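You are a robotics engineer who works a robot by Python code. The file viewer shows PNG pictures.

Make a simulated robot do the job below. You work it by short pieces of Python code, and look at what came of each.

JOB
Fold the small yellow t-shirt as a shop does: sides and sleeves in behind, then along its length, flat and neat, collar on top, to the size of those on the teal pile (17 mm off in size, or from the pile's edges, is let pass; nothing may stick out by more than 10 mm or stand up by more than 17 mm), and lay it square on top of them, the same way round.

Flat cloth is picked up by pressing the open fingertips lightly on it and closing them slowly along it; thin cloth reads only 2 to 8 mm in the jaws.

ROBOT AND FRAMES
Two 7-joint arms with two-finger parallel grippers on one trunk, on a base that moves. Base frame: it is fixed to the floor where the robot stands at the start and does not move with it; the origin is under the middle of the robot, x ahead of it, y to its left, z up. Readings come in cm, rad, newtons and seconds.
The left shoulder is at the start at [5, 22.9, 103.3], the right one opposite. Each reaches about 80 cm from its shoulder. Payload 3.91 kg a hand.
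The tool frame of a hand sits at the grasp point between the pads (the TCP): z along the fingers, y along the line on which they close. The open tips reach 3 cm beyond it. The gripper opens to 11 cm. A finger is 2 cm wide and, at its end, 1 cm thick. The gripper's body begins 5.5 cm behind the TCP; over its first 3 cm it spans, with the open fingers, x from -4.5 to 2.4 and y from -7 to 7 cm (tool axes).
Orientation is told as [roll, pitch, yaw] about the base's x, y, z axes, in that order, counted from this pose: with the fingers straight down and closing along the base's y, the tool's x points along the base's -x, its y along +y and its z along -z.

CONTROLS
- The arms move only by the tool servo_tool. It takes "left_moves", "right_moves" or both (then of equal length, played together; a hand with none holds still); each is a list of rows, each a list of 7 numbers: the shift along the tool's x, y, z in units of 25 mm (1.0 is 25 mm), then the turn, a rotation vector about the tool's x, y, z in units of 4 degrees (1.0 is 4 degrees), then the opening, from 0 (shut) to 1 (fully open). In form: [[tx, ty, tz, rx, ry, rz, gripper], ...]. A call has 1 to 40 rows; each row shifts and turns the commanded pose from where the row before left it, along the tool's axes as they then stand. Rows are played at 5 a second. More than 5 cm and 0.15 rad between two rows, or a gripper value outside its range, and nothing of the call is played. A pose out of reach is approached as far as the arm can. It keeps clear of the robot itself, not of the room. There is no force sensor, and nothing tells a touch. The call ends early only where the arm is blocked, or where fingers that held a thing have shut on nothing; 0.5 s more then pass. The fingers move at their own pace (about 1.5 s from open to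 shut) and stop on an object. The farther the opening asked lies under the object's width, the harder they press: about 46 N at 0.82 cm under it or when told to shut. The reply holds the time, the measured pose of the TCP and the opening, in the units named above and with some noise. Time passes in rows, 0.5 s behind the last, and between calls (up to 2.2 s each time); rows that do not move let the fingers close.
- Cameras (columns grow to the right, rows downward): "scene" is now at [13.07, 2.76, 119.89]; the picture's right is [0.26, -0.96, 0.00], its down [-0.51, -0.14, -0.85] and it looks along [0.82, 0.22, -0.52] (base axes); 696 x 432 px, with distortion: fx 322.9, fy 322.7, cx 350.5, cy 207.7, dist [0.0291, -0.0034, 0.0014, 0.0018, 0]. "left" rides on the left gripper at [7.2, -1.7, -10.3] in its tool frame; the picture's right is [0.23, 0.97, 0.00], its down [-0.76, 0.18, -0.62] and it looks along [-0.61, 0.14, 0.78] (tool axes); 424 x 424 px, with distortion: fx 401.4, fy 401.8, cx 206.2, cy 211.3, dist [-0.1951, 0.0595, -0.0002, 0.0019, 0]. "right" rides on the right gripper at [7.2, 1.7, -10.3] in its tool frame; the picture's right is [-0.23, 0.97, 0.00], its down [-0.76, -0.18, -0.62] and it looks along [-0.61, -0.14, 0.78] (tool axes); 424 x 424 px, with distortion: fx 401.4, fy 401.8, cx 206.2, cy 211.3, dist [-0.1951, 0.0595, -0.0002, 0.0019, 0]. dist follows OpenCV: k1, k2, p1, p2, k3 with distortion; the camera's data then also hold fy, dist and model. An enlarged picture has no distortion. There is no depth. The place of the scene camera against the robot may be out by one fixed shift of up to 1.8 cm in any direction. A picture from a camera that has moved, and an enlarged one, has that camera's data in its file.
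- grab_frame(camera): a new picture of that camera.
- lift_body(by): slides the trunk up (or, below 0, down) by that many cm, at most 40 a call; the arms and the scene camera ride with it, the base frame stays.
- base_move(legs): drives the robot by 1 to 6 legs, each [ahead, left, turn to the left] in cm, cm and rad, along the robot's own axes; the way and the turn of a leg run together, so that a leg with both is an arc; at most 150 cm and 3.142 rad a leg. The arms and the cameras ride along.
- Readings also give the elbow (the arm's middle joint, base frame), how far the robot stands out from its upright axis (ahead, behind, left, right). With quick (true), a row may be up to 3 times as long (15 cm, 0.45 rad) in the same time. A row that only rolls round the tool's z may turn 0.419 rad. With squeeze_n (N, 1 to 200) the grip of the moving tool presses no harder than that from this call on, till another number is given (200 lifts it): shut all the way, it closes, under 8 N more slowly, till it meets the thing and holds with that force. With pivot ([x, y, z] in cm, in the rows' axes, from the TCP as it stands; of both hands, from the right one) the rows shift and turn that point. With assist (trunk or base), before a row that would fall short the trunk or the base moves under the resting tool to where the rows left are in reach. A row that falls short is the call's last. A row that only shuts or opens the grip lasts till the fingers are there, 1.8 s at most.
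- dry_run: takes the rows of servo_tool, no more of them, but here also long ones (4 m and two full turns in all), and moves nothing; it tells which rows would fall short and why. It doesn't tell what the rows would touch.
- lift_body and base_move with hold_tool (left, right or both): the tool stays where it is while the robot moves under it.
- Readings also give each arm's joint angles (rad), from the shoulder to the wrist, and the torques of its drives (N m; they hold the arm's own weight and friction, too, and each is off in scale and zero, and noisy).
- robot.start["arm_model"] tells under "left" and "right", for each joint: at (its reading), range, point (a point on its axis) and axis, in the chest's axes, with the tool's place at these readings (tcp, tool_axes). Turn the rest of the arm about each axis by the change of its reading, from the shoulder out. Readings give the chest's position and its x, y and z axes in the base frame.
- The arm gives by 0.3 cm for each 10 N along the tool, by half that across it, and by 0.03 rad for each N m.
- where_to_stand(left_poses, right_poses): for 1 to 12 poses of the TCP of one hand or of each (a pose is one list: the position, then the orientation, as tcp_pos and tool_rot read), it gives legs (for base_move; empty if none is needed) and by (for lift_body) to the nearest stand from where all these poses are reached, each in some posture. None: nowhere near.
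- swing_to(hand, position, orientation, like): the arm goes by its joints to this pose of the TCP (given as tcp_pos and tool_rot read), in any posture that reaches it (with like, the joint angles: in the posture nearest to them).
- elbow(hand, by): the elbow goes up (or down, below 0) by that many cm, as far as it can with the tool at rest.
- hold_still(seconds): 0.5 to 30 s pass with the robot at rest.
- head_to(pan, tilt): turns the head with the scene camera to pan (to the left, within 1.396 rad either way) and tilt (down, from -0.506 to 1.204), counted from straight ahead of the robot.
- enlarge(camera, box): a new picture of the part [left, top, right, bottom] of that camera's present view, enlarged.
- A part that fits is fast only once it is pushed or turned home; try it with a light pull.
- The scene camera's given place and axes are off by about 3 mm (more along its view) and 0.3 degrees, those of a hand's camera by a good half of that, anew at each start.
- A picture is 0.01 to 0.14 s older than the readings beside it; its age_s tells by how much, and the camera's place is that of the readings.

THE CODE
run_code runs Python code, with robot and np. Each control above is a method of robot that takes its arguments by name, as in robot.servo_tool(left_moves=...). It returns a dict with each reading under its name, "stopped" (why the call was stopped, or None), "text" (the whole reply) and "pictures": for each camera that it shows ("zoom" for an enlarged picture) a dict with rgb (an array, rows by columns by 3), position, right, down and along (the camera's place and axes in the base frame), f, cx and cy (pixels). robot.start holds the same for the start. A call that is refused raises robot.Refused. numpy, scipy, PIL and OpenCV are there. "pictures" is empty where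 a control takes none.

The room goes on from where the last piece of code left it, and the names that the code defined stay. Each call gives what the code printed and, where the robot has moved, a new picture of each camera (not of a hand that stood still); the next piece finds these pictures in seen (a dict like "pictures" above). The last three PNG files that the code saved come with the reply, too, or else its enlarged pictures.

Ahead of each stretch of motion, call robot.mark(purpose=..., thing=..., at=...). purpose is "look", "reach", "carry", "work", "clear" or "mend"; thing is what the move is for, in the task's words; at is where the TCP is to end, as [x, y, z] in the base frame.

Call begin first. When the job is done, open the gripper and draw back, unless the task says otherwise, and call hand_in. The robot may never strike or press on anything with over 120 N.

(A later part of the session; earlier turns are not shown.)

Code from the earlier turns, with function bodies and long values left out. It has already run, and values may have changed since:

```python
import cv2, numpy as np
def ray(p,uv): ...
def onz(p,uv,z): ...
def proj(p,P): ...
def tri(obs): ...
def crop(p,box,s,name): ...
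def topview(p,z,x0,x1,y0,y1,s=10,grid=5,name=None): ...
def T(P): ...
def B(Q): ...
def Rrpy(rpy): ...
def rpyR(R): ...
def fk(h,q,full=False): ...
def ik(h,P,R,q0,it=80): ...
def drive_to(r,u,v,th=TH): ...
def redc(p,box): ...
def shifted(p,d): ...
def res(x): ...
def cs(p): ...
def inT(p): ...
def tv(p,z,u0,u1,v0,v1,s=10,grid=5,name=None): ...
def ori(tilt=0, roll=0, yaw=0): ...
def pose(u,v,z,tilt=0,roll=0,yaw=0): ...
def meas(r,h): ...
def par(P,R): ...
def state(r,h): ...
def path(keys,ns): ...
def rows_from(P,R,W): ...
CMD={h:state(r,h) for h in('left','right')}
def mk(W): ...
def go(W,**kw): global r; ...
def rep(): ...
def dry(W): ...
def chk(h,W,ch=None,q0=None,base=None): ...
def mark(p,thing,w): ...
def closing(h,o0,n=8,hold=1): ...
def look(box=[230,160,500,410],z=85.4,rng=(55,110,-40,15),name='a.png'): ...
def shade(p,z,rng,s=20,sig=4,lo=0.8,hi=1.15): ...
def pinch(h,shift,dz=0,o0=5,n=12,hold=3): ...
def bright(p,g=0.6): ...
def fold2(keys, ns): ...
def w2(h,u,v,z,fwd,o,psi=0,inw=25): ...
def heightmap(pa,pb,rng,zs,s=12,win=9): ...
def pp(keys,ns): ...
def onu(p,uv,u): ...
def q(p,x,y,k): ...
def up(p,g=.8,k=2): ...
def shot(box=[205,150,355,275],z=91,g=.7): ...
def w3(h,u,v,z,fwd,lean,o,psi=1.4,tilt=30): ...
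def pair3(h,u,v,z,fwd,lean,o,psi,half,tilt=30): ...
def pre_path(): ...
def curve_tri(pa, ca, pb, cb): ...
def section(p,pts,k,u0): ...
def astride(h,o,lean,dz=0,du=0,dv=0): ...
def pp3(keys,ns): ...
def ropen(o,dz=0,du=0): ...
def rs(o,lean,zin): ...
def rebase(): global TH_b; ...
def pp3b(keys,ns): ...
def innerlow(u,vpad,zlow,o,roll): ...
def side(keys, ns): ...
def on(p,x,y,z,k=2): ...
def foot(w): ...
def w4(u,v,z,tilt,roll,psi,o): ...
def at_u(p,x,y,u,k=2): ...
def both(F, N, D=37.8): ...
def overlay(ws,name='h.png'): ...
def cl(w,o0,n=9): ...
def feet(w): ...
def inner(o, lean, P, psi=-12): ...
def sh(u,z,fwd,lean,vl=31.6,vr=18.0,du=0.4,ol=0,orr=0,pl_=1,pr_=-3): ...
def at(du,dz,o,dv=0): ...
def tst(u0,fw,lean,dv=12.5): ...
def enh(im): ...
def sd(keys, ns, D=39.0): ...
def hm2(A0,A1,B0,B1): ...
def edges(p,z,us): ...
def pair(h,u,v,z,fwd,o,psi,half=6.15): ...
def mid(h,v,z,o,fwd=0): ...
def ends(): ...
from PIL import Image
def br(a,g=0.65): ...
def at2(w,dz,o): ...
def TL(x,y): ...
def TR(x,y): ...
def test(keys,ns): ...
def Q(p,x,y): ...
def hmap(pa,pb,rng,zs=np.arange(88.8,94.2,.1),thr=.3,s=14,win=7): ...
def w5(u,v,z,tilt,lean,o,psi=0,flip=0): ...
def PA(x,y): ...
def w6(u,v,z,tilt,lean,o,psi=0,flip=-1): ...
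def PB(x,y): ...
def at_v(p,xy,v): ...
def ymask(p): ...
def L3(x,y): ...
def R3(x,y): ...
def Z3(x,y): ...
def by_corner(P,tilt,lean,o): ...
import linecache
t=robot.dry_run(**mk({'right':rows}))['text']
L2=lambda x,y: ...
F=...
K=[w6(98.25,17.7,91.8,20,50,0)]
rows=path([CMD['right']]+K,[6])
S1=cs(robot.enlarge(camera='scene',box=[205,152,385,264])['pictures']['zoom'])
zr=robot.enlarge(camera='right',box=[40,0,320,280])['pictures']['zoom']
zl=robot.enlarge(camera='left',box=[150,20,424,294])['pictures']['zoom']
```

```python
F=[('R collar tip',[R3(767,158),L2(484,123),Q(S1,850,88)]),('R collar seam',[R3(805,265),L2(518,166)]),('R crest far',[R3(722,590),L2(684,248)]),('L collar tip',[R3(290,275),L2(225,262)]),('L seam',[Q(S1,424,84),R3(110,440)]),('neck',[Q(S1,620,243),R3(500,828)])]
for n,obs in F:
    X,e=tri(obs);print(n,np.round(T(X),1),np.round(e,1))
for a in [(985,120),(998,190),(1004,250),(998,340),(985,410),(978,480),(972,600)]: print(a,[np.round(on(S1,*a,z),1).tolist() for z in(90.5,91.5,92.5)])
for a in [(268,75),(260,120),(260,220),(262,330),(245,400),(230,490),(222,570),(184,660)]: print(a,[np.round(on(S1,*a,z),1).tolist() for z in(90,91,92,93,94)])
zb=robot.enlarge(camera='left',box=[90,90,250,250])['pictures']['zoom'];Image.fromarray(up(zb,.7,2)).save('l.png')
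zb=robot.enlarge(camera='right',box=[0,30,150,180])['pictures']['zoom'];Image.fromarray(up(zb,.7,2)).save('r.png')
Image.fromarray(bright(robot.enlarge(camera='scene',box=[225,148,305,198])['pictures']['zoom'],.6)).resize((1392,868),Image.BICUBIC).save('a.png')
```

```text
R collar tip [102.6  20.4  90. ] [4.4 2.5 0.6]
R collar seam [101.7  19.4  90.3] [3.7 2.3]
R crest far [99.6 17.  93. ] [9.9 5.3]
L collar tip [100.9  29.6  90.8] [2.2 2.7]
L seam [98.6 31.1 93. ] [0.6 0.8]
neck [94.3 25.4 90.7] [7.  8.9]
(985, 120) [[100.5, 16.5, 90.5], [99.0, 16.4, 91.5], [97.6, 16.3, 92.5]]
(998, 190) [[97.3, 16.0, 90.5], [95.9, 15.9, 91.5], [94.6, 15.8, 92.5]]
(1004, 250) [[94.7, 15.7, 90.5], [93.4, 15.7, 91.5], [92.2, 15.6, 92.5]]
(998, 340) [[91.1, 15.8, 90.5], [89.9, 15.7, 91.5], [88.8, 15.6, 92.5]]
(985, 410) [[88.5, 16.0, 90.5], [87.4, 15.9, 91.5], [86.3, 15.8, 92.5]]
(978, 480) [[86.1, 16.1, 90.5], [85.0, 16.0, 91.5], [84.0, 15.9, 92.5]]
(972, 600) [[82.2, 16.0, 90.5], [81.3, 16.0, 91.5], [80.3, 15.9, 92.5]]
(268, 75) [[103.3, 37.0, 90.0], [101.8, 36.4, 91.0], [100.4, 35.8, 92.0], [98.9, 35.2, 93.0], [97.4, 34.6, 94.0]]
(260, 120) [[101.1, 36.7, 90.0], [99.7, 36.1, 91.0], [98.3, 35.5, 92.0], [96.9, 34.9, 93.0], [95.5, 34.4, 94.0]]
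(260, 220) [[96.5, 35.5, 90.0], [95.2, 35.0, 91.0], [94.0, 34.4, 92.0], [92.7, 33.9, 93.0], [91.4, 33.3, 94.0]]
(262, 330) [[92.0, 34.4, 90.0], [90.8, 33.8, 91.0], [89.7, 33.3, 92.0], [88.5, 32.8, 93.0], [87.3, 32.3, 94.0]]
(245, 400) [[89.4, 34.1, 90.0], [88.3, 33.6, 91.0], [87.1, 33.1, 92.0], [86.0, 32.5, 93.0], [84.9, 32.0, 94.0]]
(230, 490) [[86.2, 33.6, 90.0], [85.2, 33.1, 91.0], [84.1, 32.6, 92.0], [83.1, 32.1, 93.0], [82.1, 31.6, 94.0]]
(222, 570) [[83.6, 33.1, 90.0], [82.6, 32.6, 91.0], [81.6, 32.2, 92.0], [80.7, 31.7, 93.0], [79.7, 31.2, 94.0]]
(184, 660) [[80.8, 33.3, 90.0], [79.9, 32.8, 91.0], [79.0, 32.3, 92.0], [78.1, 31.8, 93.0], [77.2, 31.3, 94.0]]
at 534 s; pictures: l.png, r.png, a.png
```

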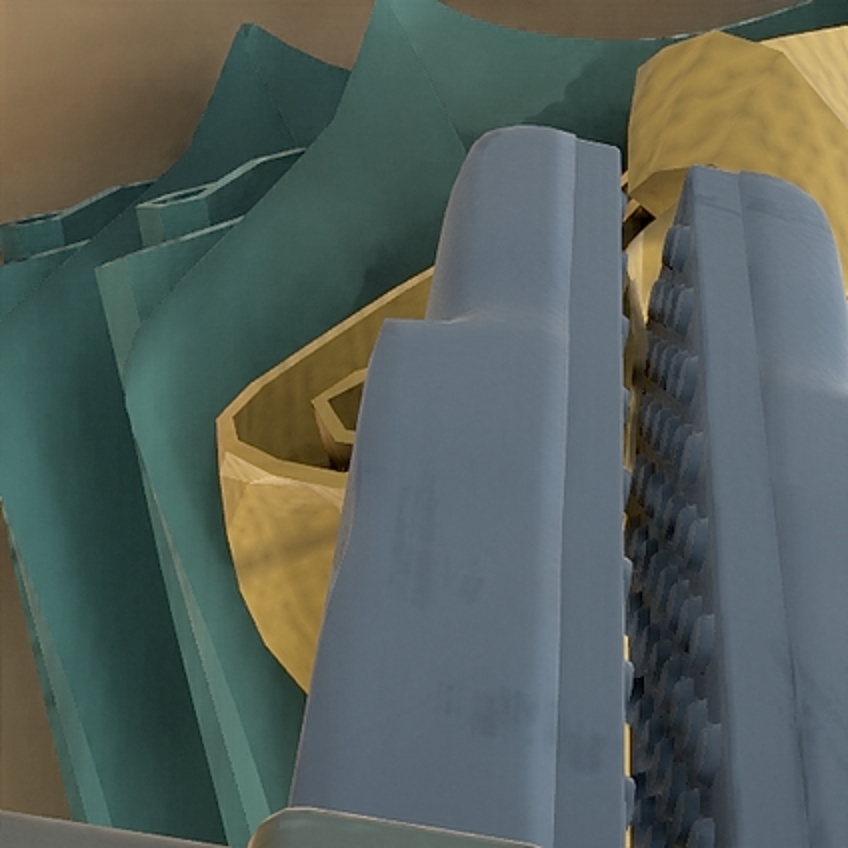

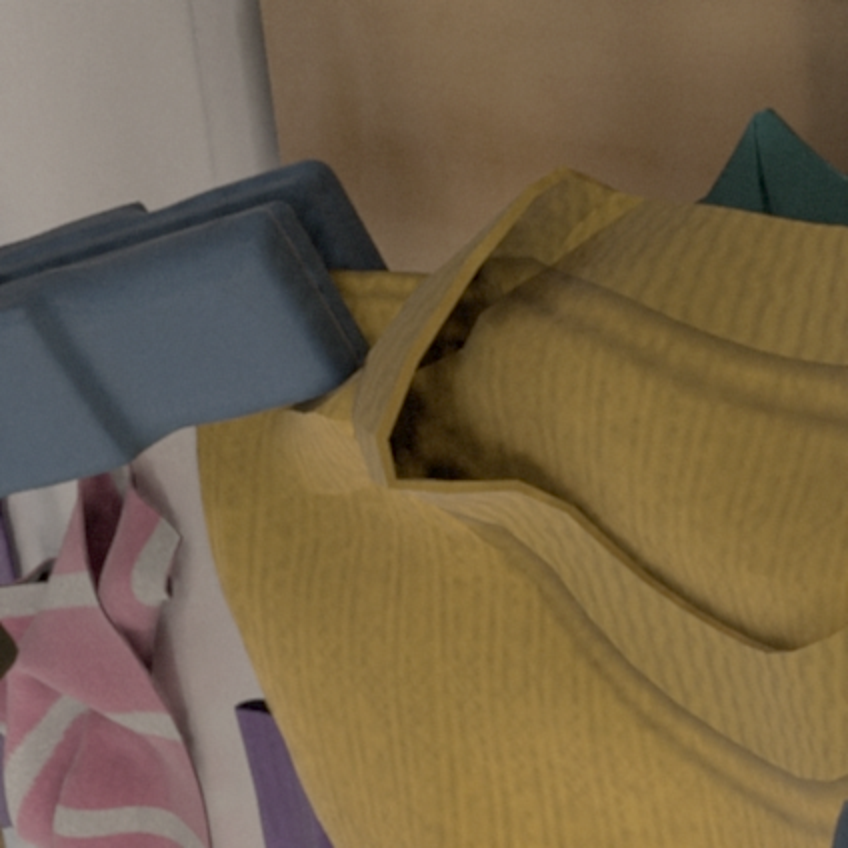

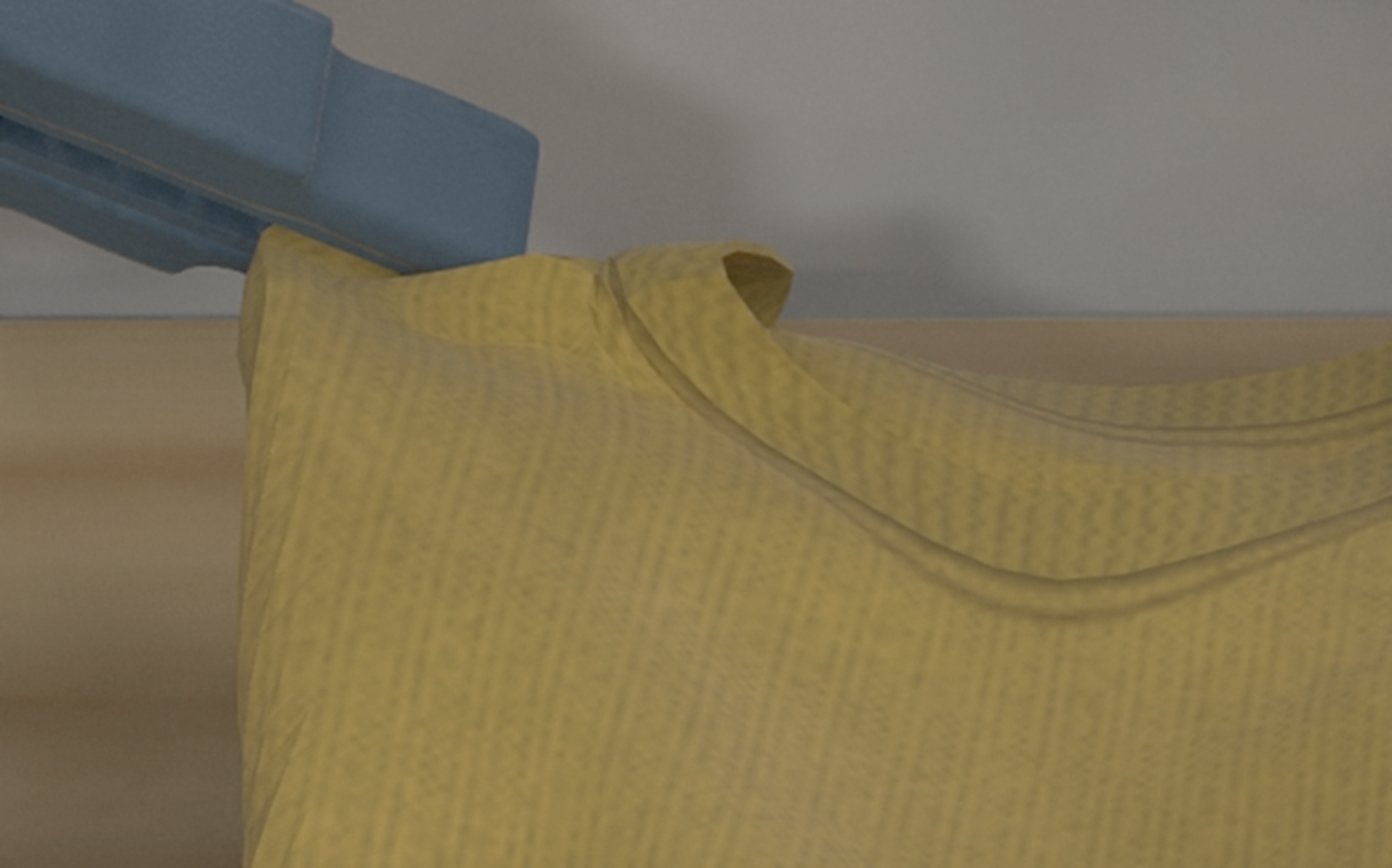

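```python
K=[w5(100.3,32.6,92.6,23,47,0,13,1)]
rows=path([CMD['left']]+K,[6])
t=robot.dry_run(**mk({'left':rows}))['text'];print(t)
if 'every row' in t:
    mark('mend','yellow t-shirt: smooth the collar by the left shoulder',rows[-1])
    go({'left':rows})
    S1=cs(robot.enlarge(camera='scene',box=[205,152,385,264])['pictures']['zoom'])
    Image.fromarray(bright(S1,.6)).resize((1392,868),Image.BICUBIC).save('a.png')
    zr=robot.enlarge(camera='right',box=[0,0,280,280])['pictures']['zoom'];Image.fromarray(up(zr,.8,3)).save('r.png')
    zl=robot.enlarge(camera='left',box=[90,20,390,320])['pictures']['zoom'];Image.fromarray(up(zl,.8,2)).save('l.png')
```

```text
every row is in reach
t 535.7 stopped None
left [100.15  32.65  92.58  25.09 -45.96 171.98   0.34] dev [-0.15  0.05 -0.02 -0.01  0.15 -0.08] tq [16.72  0.29  4.31  0.17  0.48 -0.15  0.07]
right [  98.09   17.67   91.97   12.89   51.4  -164.58    0.51] dev [-0.16 -0.03  0.17  0.19 -0.34 -0.16] tq [18.7  -1.26  3.76  1.98  0.43 -0.36  0.05]
at 536 s; pictures: scene, left, a.png, r.png, l.png
```

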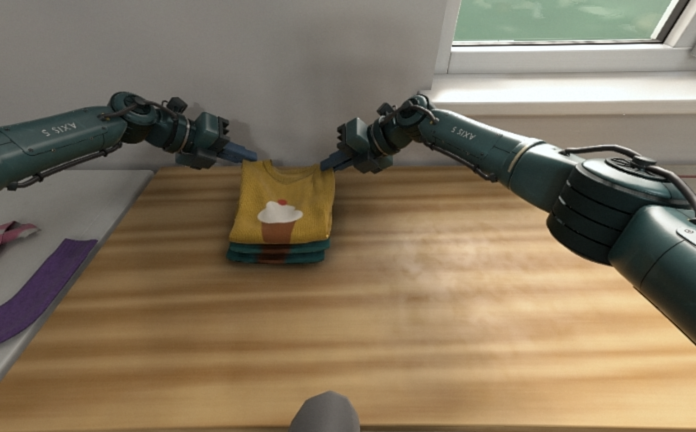

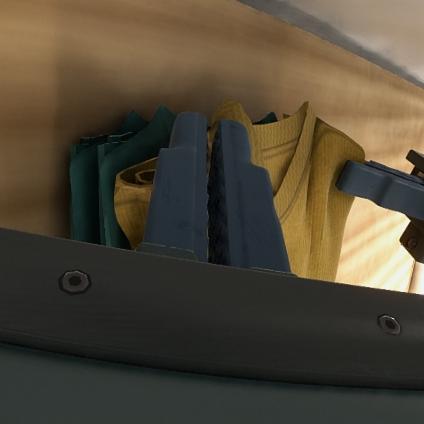

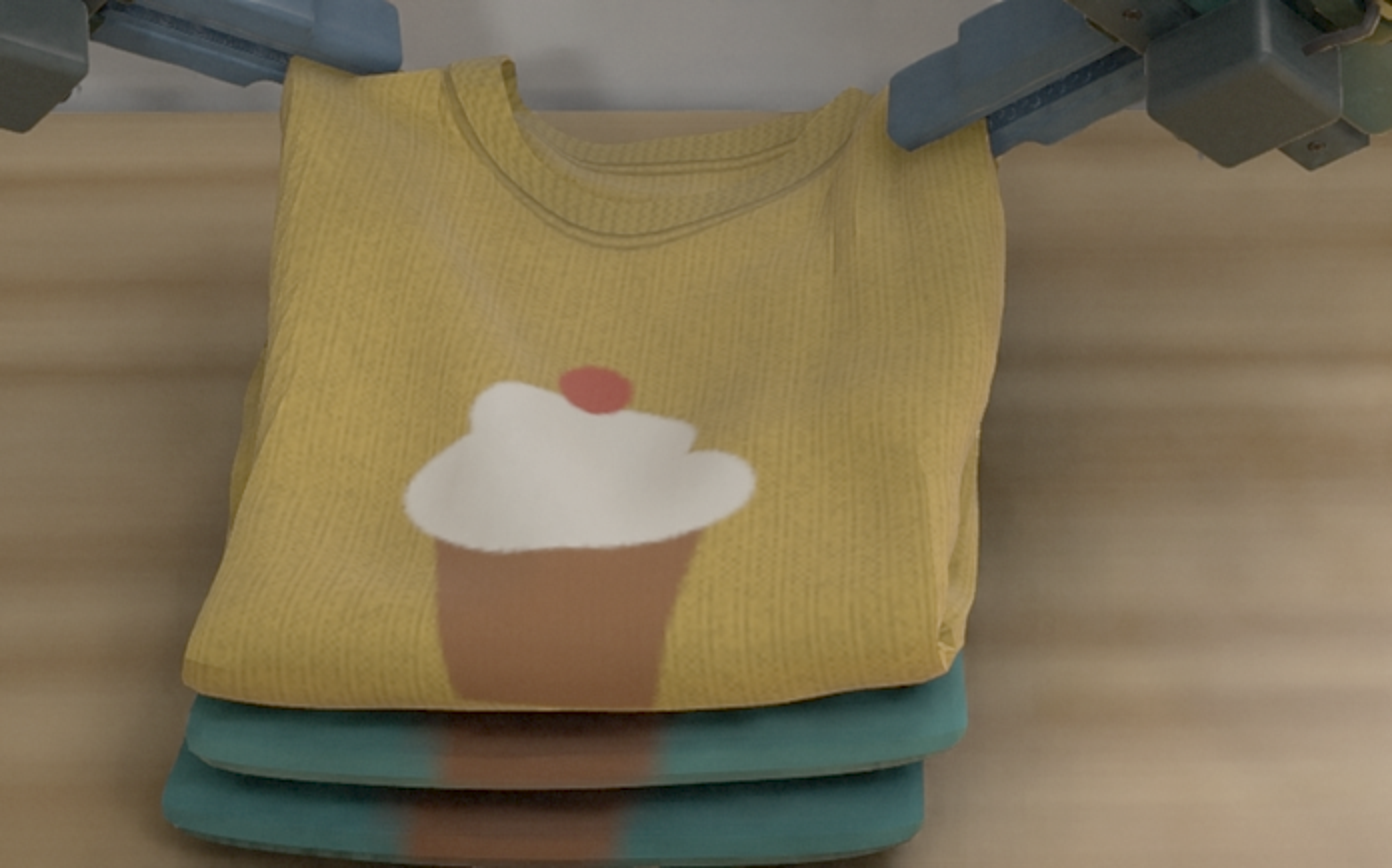

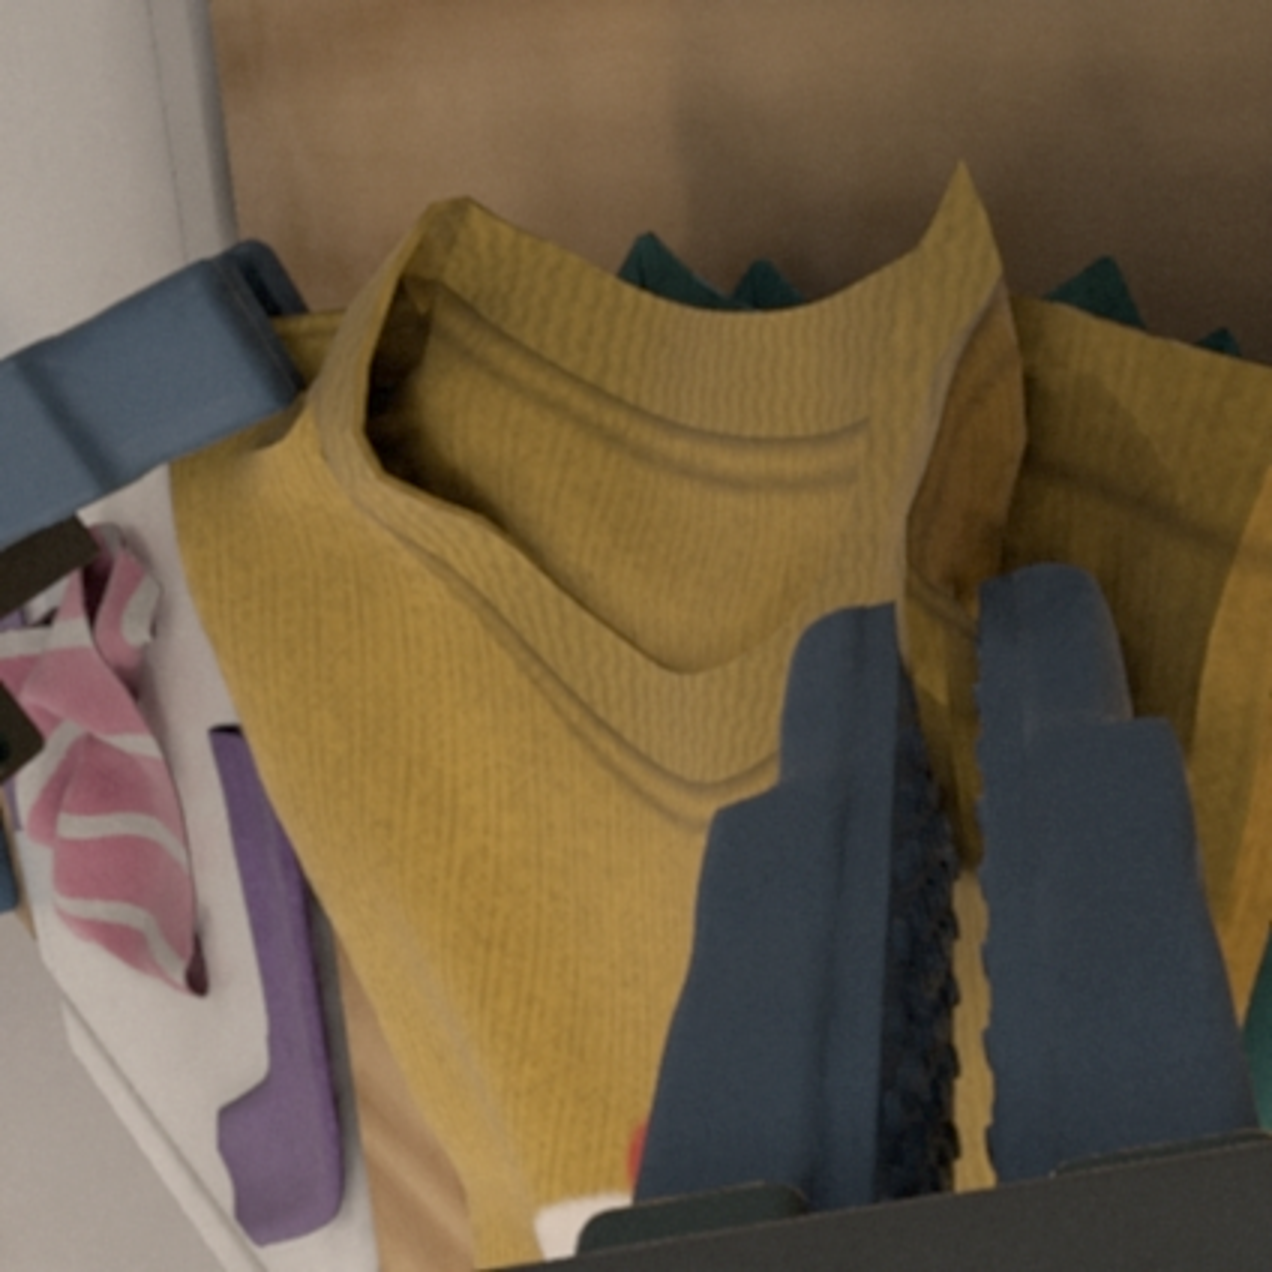

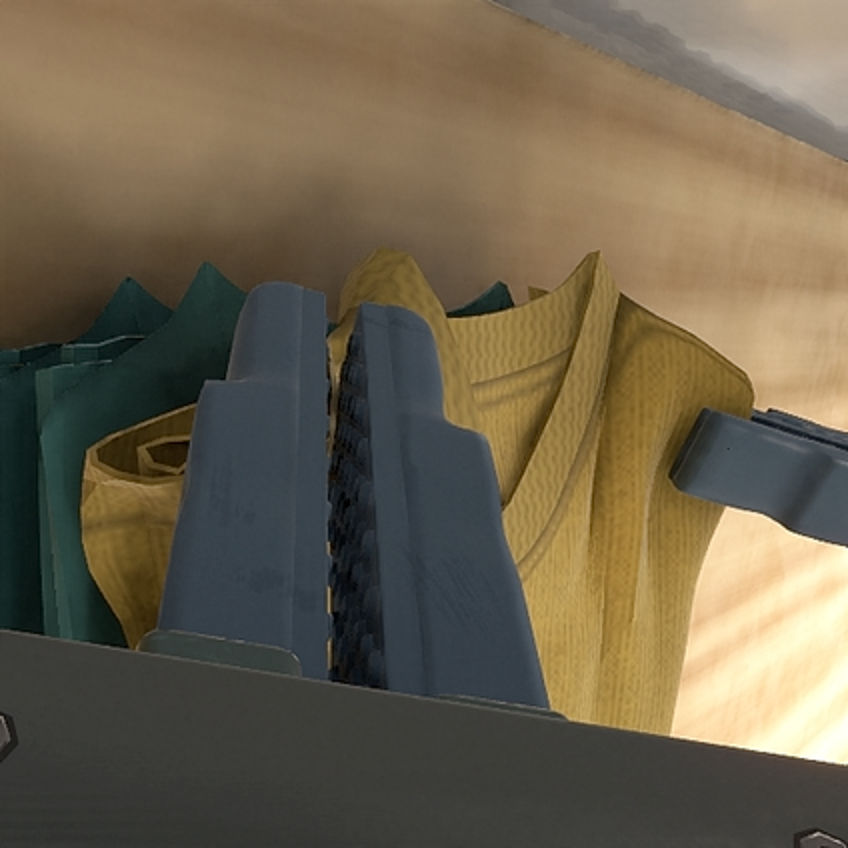

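```python
c0=CMD['right'].copy()
R1=w6(98.15,18.15,92.3,20,50,2.0)
R2=w6(97.9,15.3,92.75,20,50,2.4)
R4=w6(96.8,12.6,95.0,20,46,4.0)
a=[]
for f,o in((.3,1.0),(.65,1.5),(1,2.0),(1,2.0)):
    w=c0+(R1-c0)*f;w[6]=o;a.append(w)
rows=np.vstack([a,path([R1,R2,R4],[4,4])])
print(np.round(feet(c0)[4:],1));print(np.round(feet(R1)[4:],1))
t=robot.dry_run(**mk({'right':rows}))['text'];print(t)
if 'every row' in t:
    mark('clear','yellow t-shirt: let the right shoulder go',rows[-1])
    go({'right':rows})
    S1=cs(robot.enlarge(camera='scene',box=[205,152,385,264])['pictures']['zoom'])
    Image.fromarray(bright(S1,.6)).resize((1392,868),Image.BICUBIC).save('a.png')
    zr=robot.enlarge(camera='right',box=[20,20,320,320])['pictures']['zoom'];Image.fromarray(up(zr,.8,3)).save('r.png')
    zl=robot.enlarge(camera='left',box=[190,90,424,324])['pictures']['zoom'];Image.fromarray(up(zl,.8,2)).save('l.png')
```

```text
[[97.3 17.7 91.5]
 [99.2 17.7 92.1]
 [99.5 17.1 91.4]
 [97.6 17.1 90.7]]
[[97.5 17.5 91.2]
 [99.4 17.5 91.9]
 [99.6 16.9 91.2]
 [97.7 16.9 90.5]]
every row is in reach
t 538.9 stopped None
left [100.14  32.63  92.56  25.01 -46.   171.89   0.34] dev [-0.16  0.03 -0.04 -0.09  0.12 -0.17] tq [16.26  0.66  4.75  0.04  0.54 -0.24  0.03]
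right [  96.58   12.52   95.04   13.63   47.49 -165.23    4.08] dev [-0.22 -0.08  0.04 -0.11 -0.29  0.1 ] tq [18.33 -0.65  5.26  0.87  0.4  -0.41  0.02]
at 539 s; pictures: scene, right, a.png, r.png, l.png
```

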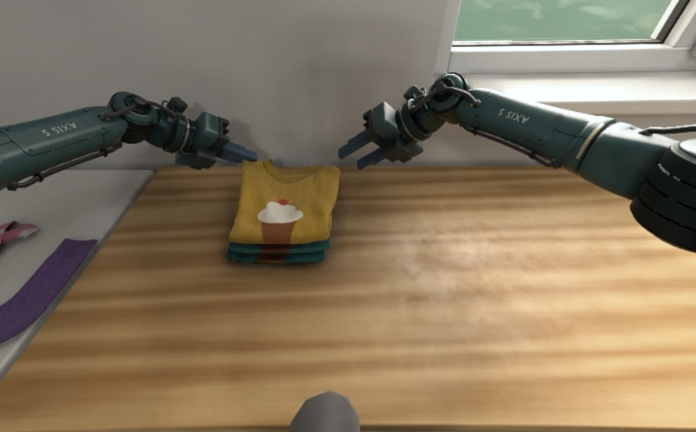

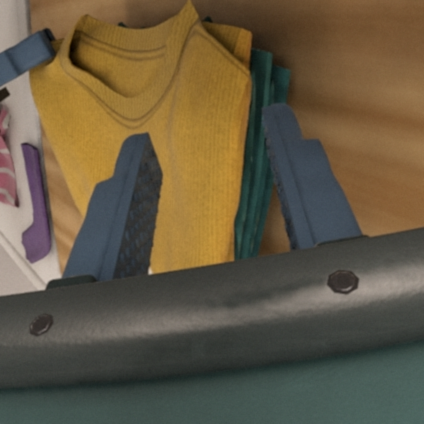

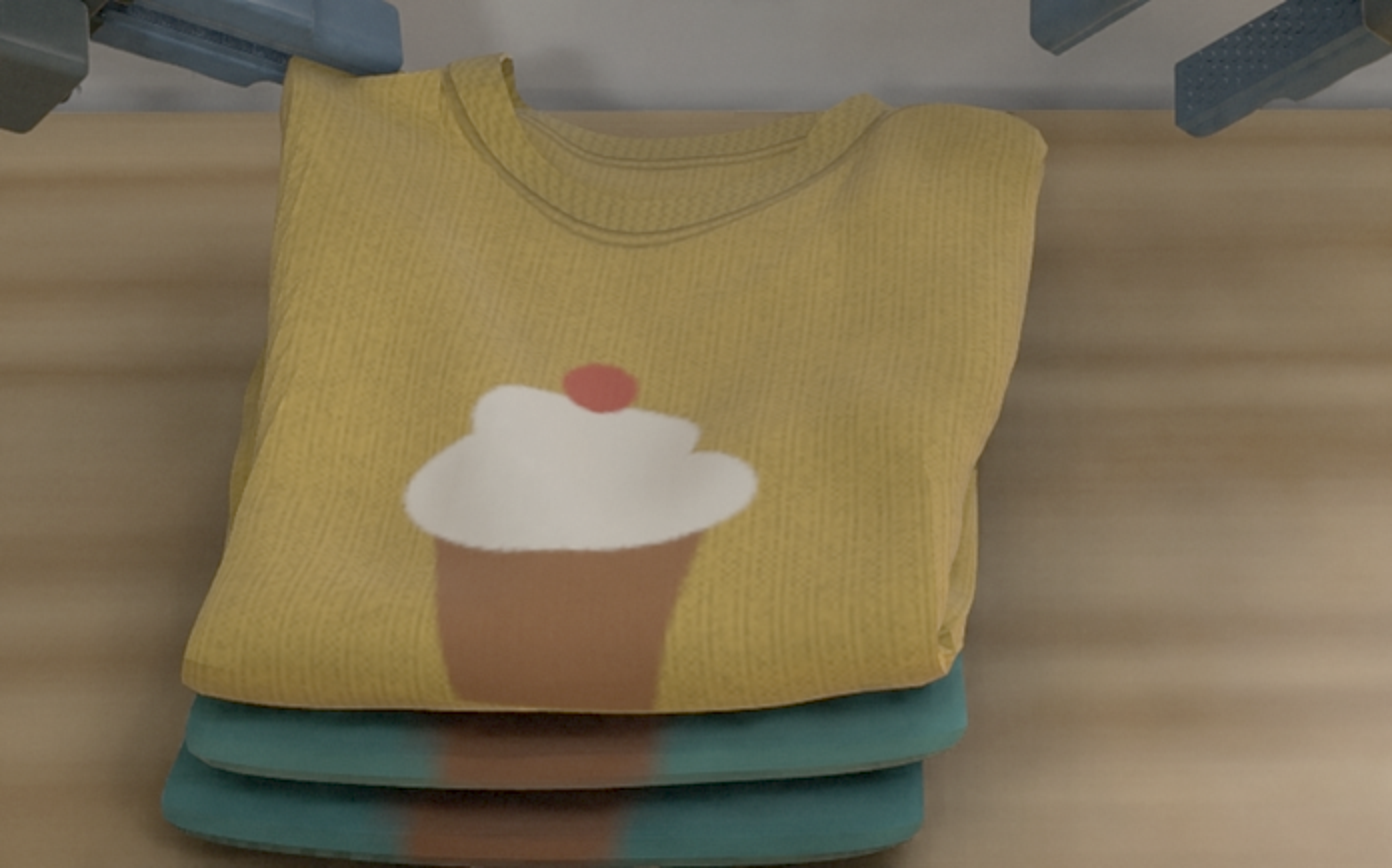

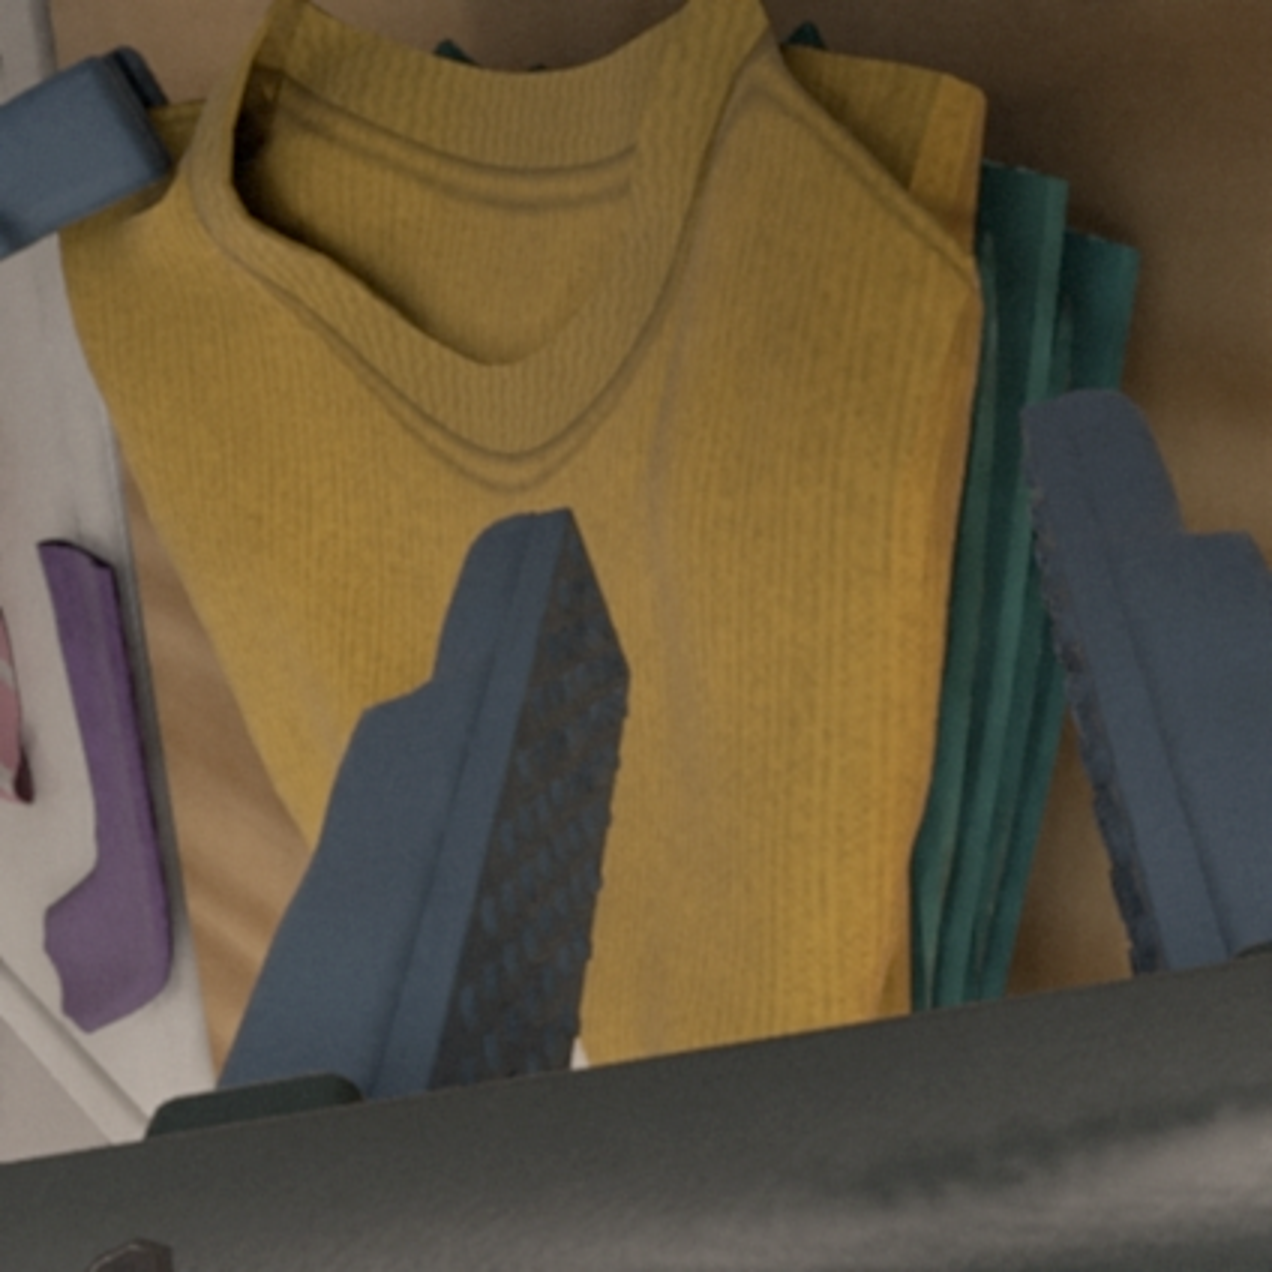

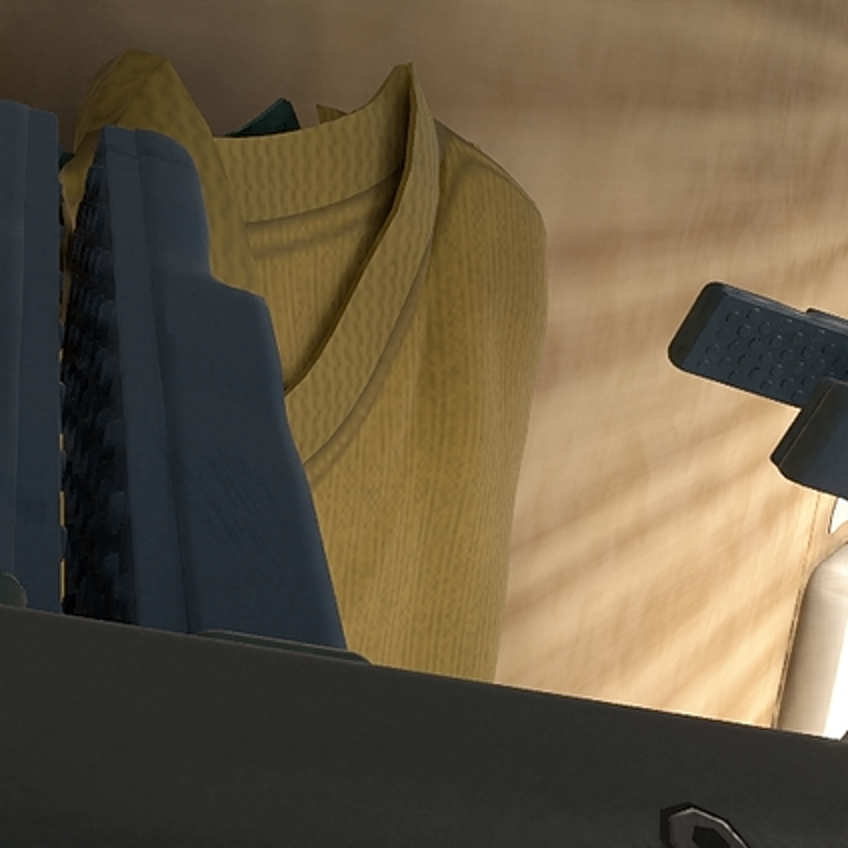

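```python
F=[('R collar seam',[R3(768,42),L2(436,122),Q(S1,888,110)]),('R edge far',[R3(975,285),Q(S1,1046,150)]),('R sh mid',[R3(880,185),Q(S1,985,108)]),('neck',[Q(S1,635,245),R3(515,492)])]
for n,obs in F:
    X,e=tri(obs);print(n,np.round(T(X),1),np.round(e,1))
for a in [(1046,150),(1035,220),(1018,350),(995,420),(975,470),(972,600)]: print(a,[np.round(on(S1,*a,z),1).tolist() for z in(90,91,92)])
Image.fromarray(tv(S1,91,74,106,8,38,30,2)).save('b.png')
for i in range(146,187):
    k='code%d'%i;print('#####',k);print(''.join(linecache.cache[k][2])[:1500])
```

```text
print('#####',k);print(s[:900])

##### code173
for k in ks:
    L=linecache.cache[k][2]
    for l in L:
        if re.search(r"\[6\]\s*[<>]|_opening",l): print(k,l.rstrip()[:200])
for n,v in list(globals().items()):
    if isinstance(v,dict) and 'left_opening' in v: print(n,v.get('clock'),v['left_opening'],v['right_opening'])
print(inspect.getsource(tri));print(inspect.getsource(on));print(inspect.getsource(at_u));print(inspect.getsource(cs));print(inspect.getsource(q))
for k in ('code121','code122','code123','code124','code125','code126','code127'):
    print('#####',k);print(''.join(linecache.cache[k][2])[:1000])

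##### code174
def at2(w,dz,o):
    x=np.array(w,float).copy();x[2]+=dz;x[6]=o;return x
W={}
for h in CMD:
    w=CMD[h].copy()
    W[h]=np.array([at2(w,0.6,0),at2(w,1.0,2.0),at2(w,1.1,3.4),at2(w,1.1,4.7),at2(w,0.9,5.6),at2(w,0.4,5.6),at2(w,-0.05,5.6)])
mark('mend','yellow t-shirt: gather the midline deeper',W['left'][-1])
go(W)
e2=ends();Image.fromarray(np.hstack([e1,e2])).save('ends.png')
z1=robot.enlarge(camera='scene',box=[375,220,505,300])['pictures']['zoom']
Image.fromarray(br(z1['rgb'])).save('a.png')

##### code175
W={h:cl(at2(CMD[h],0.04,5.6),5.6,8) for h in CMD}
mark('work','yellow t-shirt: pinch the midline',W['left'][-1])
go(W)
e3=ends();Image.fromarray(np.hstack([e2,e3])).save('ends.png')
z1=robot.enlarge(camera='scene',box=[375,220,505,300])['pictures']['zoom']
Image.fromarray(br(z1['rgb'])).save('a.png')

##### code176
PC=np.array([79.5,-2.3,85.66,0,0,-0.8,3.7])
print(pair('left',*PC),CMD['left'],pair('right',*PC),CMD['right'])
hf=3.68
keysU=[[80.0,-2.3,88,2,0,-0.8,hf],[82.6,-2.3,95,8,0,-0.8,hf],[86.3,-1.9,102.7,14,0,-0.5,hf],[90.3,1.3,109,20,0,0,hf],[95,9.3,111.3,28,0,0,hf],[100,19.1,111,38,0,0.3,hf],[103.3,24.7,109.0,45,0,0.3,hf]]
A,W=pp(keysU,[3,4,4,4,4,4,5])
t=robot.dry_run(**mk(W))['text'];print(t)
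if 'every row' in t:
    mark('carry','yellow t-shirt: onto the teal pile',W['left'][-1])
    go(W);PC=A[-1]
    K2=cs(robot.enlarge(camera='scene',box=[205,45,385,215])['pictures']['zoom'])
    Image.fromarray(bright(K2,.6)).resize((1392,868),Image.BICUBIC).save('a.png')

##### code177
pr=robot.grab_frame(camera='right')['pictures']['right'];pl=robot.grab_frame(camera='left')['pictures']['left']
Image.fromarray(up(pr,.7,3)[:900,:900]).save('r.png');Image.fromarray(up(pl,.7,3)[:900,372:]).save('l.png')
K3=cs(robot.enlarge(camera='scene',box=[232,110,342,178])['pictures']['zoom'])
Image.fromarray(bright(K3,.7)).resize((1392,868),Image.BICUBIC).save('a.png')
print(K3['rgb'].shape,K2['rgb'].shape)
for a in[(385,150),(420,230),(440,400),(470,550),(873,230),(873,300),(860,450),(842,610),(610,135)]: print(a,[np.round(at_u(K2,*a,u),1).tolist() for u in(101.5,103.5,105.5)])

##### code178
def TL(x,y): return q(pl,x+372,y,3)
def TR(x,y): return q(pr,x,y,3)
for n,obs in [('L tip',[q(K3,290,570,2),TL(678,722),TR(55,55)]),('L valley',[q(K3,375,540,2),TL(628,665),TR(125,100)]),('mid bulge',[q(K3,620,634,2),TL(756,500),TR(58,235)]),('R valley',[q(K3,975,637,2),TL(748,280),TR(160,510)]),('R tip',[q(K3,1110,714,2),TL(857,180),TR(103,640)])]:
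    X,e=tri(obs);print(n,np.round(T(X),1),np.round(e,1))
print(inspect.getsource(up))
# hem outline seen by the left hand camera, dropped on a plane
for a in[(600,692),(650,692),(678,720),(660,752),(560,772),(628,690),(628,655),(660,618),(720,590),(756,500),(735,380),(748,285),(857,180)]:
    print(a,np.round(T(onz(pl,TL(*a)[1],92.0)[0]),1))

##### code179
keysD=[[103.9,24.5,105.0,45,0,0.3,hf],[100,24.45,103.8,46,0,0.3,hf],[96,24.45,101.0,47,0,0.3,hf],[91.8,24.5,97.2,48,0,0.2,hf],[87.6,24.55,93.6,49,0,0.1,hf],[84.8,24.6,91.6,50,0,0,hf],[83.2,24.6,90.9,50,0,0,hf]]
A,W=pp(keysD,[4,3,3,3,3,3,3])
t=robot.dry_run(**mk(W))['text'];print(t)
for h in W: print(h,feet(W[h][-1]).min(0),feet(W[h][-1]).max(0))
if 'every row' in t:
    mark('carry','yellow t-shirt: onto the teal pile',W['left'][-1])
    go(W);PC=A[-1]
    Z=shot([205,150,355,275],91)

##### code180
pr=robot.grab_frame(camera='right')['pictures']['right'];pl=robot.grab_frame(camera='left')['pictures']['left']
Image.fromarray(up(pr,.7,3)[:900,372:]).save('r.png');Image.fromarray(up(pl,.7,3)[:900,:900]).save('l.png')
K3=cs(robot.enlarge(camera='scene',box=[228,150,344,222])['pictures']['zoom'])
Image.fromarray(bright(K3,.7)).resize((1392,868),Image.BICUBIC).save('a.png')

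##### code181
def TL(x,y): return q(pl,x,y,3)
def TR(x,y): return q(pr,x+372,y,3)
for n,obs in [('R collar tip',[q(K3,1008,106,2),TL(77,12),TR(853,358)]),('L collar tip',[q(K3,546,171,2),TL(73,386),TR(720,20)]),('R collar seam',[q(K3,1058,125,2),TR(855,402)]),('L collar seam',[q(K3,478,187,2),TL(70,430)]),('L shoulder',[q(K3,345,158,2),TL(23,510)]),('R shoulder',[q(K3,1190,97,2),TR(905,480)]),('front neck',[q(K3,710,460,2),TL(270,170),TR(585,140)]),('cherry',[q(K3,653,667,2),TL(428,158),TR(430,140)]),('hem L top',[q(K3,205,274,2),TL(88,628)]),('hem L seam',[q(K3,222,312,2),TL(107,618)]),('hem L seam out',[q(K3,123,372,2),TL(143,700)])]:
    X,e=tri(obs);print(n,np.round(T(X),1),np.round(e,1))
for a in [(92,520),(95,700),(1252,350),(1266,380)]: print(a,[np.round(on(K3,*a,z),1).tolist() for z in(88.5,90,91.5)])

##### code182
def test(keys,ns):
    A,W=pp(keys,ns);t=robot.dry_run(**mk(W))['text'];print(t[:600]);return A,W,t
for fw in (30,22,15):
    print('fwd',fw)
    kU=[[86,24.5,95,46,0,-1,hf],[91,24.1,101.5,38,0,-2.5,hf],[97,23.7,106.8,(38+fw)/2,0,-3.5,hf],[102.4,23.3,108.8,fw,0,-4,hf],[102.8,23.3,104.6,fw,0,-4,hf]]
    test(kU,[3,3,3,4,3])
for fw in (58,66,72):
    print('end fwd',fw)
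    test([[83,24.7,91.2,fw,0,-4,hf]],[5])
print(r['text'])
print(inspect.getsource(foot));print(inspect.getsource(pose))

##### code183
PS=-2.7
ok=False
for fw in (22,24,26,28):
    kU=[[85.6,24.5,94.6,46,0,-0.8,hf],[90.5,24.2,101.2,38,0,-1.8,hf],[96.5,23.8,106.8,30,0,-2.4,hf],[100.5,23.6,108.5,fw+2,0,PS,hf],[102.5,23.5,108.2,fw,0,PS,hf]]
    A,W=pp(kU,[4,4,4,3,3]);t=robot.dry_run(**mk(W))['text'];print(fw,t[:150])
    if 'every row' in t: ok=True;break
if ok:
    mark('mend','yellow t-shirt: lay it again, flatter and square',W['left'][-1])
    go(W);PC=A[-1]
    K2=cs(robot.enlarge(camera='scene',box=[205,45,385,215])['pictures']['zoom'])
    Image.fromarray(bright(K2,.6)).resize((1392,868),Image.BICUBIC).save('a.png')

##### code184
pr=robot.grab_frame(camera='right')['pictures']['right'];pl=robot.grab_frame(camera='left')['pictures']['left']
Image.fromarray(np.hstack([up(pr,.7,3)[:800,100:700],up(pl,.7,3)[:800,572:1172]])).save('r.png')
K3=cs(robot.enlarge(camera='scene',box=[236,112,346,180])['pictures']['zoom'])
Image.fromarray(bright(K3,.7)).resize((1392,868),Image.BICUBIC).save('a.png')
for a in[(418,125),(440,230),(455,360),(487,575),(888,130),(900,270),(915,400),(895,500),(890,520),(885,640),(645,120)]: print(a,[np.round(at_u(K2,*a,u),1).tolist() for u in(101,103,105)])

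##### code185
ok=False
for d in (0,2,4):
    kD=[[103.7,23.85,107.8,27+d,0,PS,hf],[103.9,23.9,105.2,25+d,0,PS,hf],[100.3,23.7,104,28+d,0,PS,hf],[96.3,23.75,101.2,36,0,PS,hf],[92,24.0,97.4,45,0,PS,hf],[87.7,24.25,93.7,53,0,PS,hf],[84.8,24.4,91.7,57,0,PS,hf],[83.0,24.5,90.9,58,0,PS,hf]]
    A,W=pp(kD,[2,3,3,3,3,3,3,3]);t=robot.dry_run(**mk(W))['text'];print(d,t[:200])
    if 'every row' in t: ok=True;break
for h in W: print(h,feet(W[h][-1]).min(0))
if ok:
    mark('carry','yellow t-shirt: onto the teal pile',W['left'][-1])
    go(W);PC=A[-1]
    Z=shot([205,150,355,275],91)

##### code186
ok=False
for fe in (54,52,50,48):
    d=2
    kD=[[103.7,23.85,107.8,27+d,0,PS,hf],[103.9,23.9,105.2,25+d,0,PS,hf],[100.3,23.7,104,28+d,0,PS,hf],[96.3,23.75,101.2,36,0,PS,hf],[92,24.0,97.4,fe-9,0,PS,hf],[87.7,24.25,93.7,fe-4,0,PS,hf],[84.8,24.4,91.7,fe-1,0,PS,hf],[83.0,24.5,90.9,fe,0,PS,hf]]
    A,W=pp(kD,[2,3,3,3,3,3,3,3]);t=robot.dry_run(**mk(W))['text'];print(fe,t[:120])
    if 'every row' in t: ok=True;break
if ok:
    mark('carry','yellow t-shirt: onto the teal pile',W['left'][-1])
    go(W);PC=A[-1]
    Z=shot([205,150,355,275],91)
at 539 s; pictures: b.png
```

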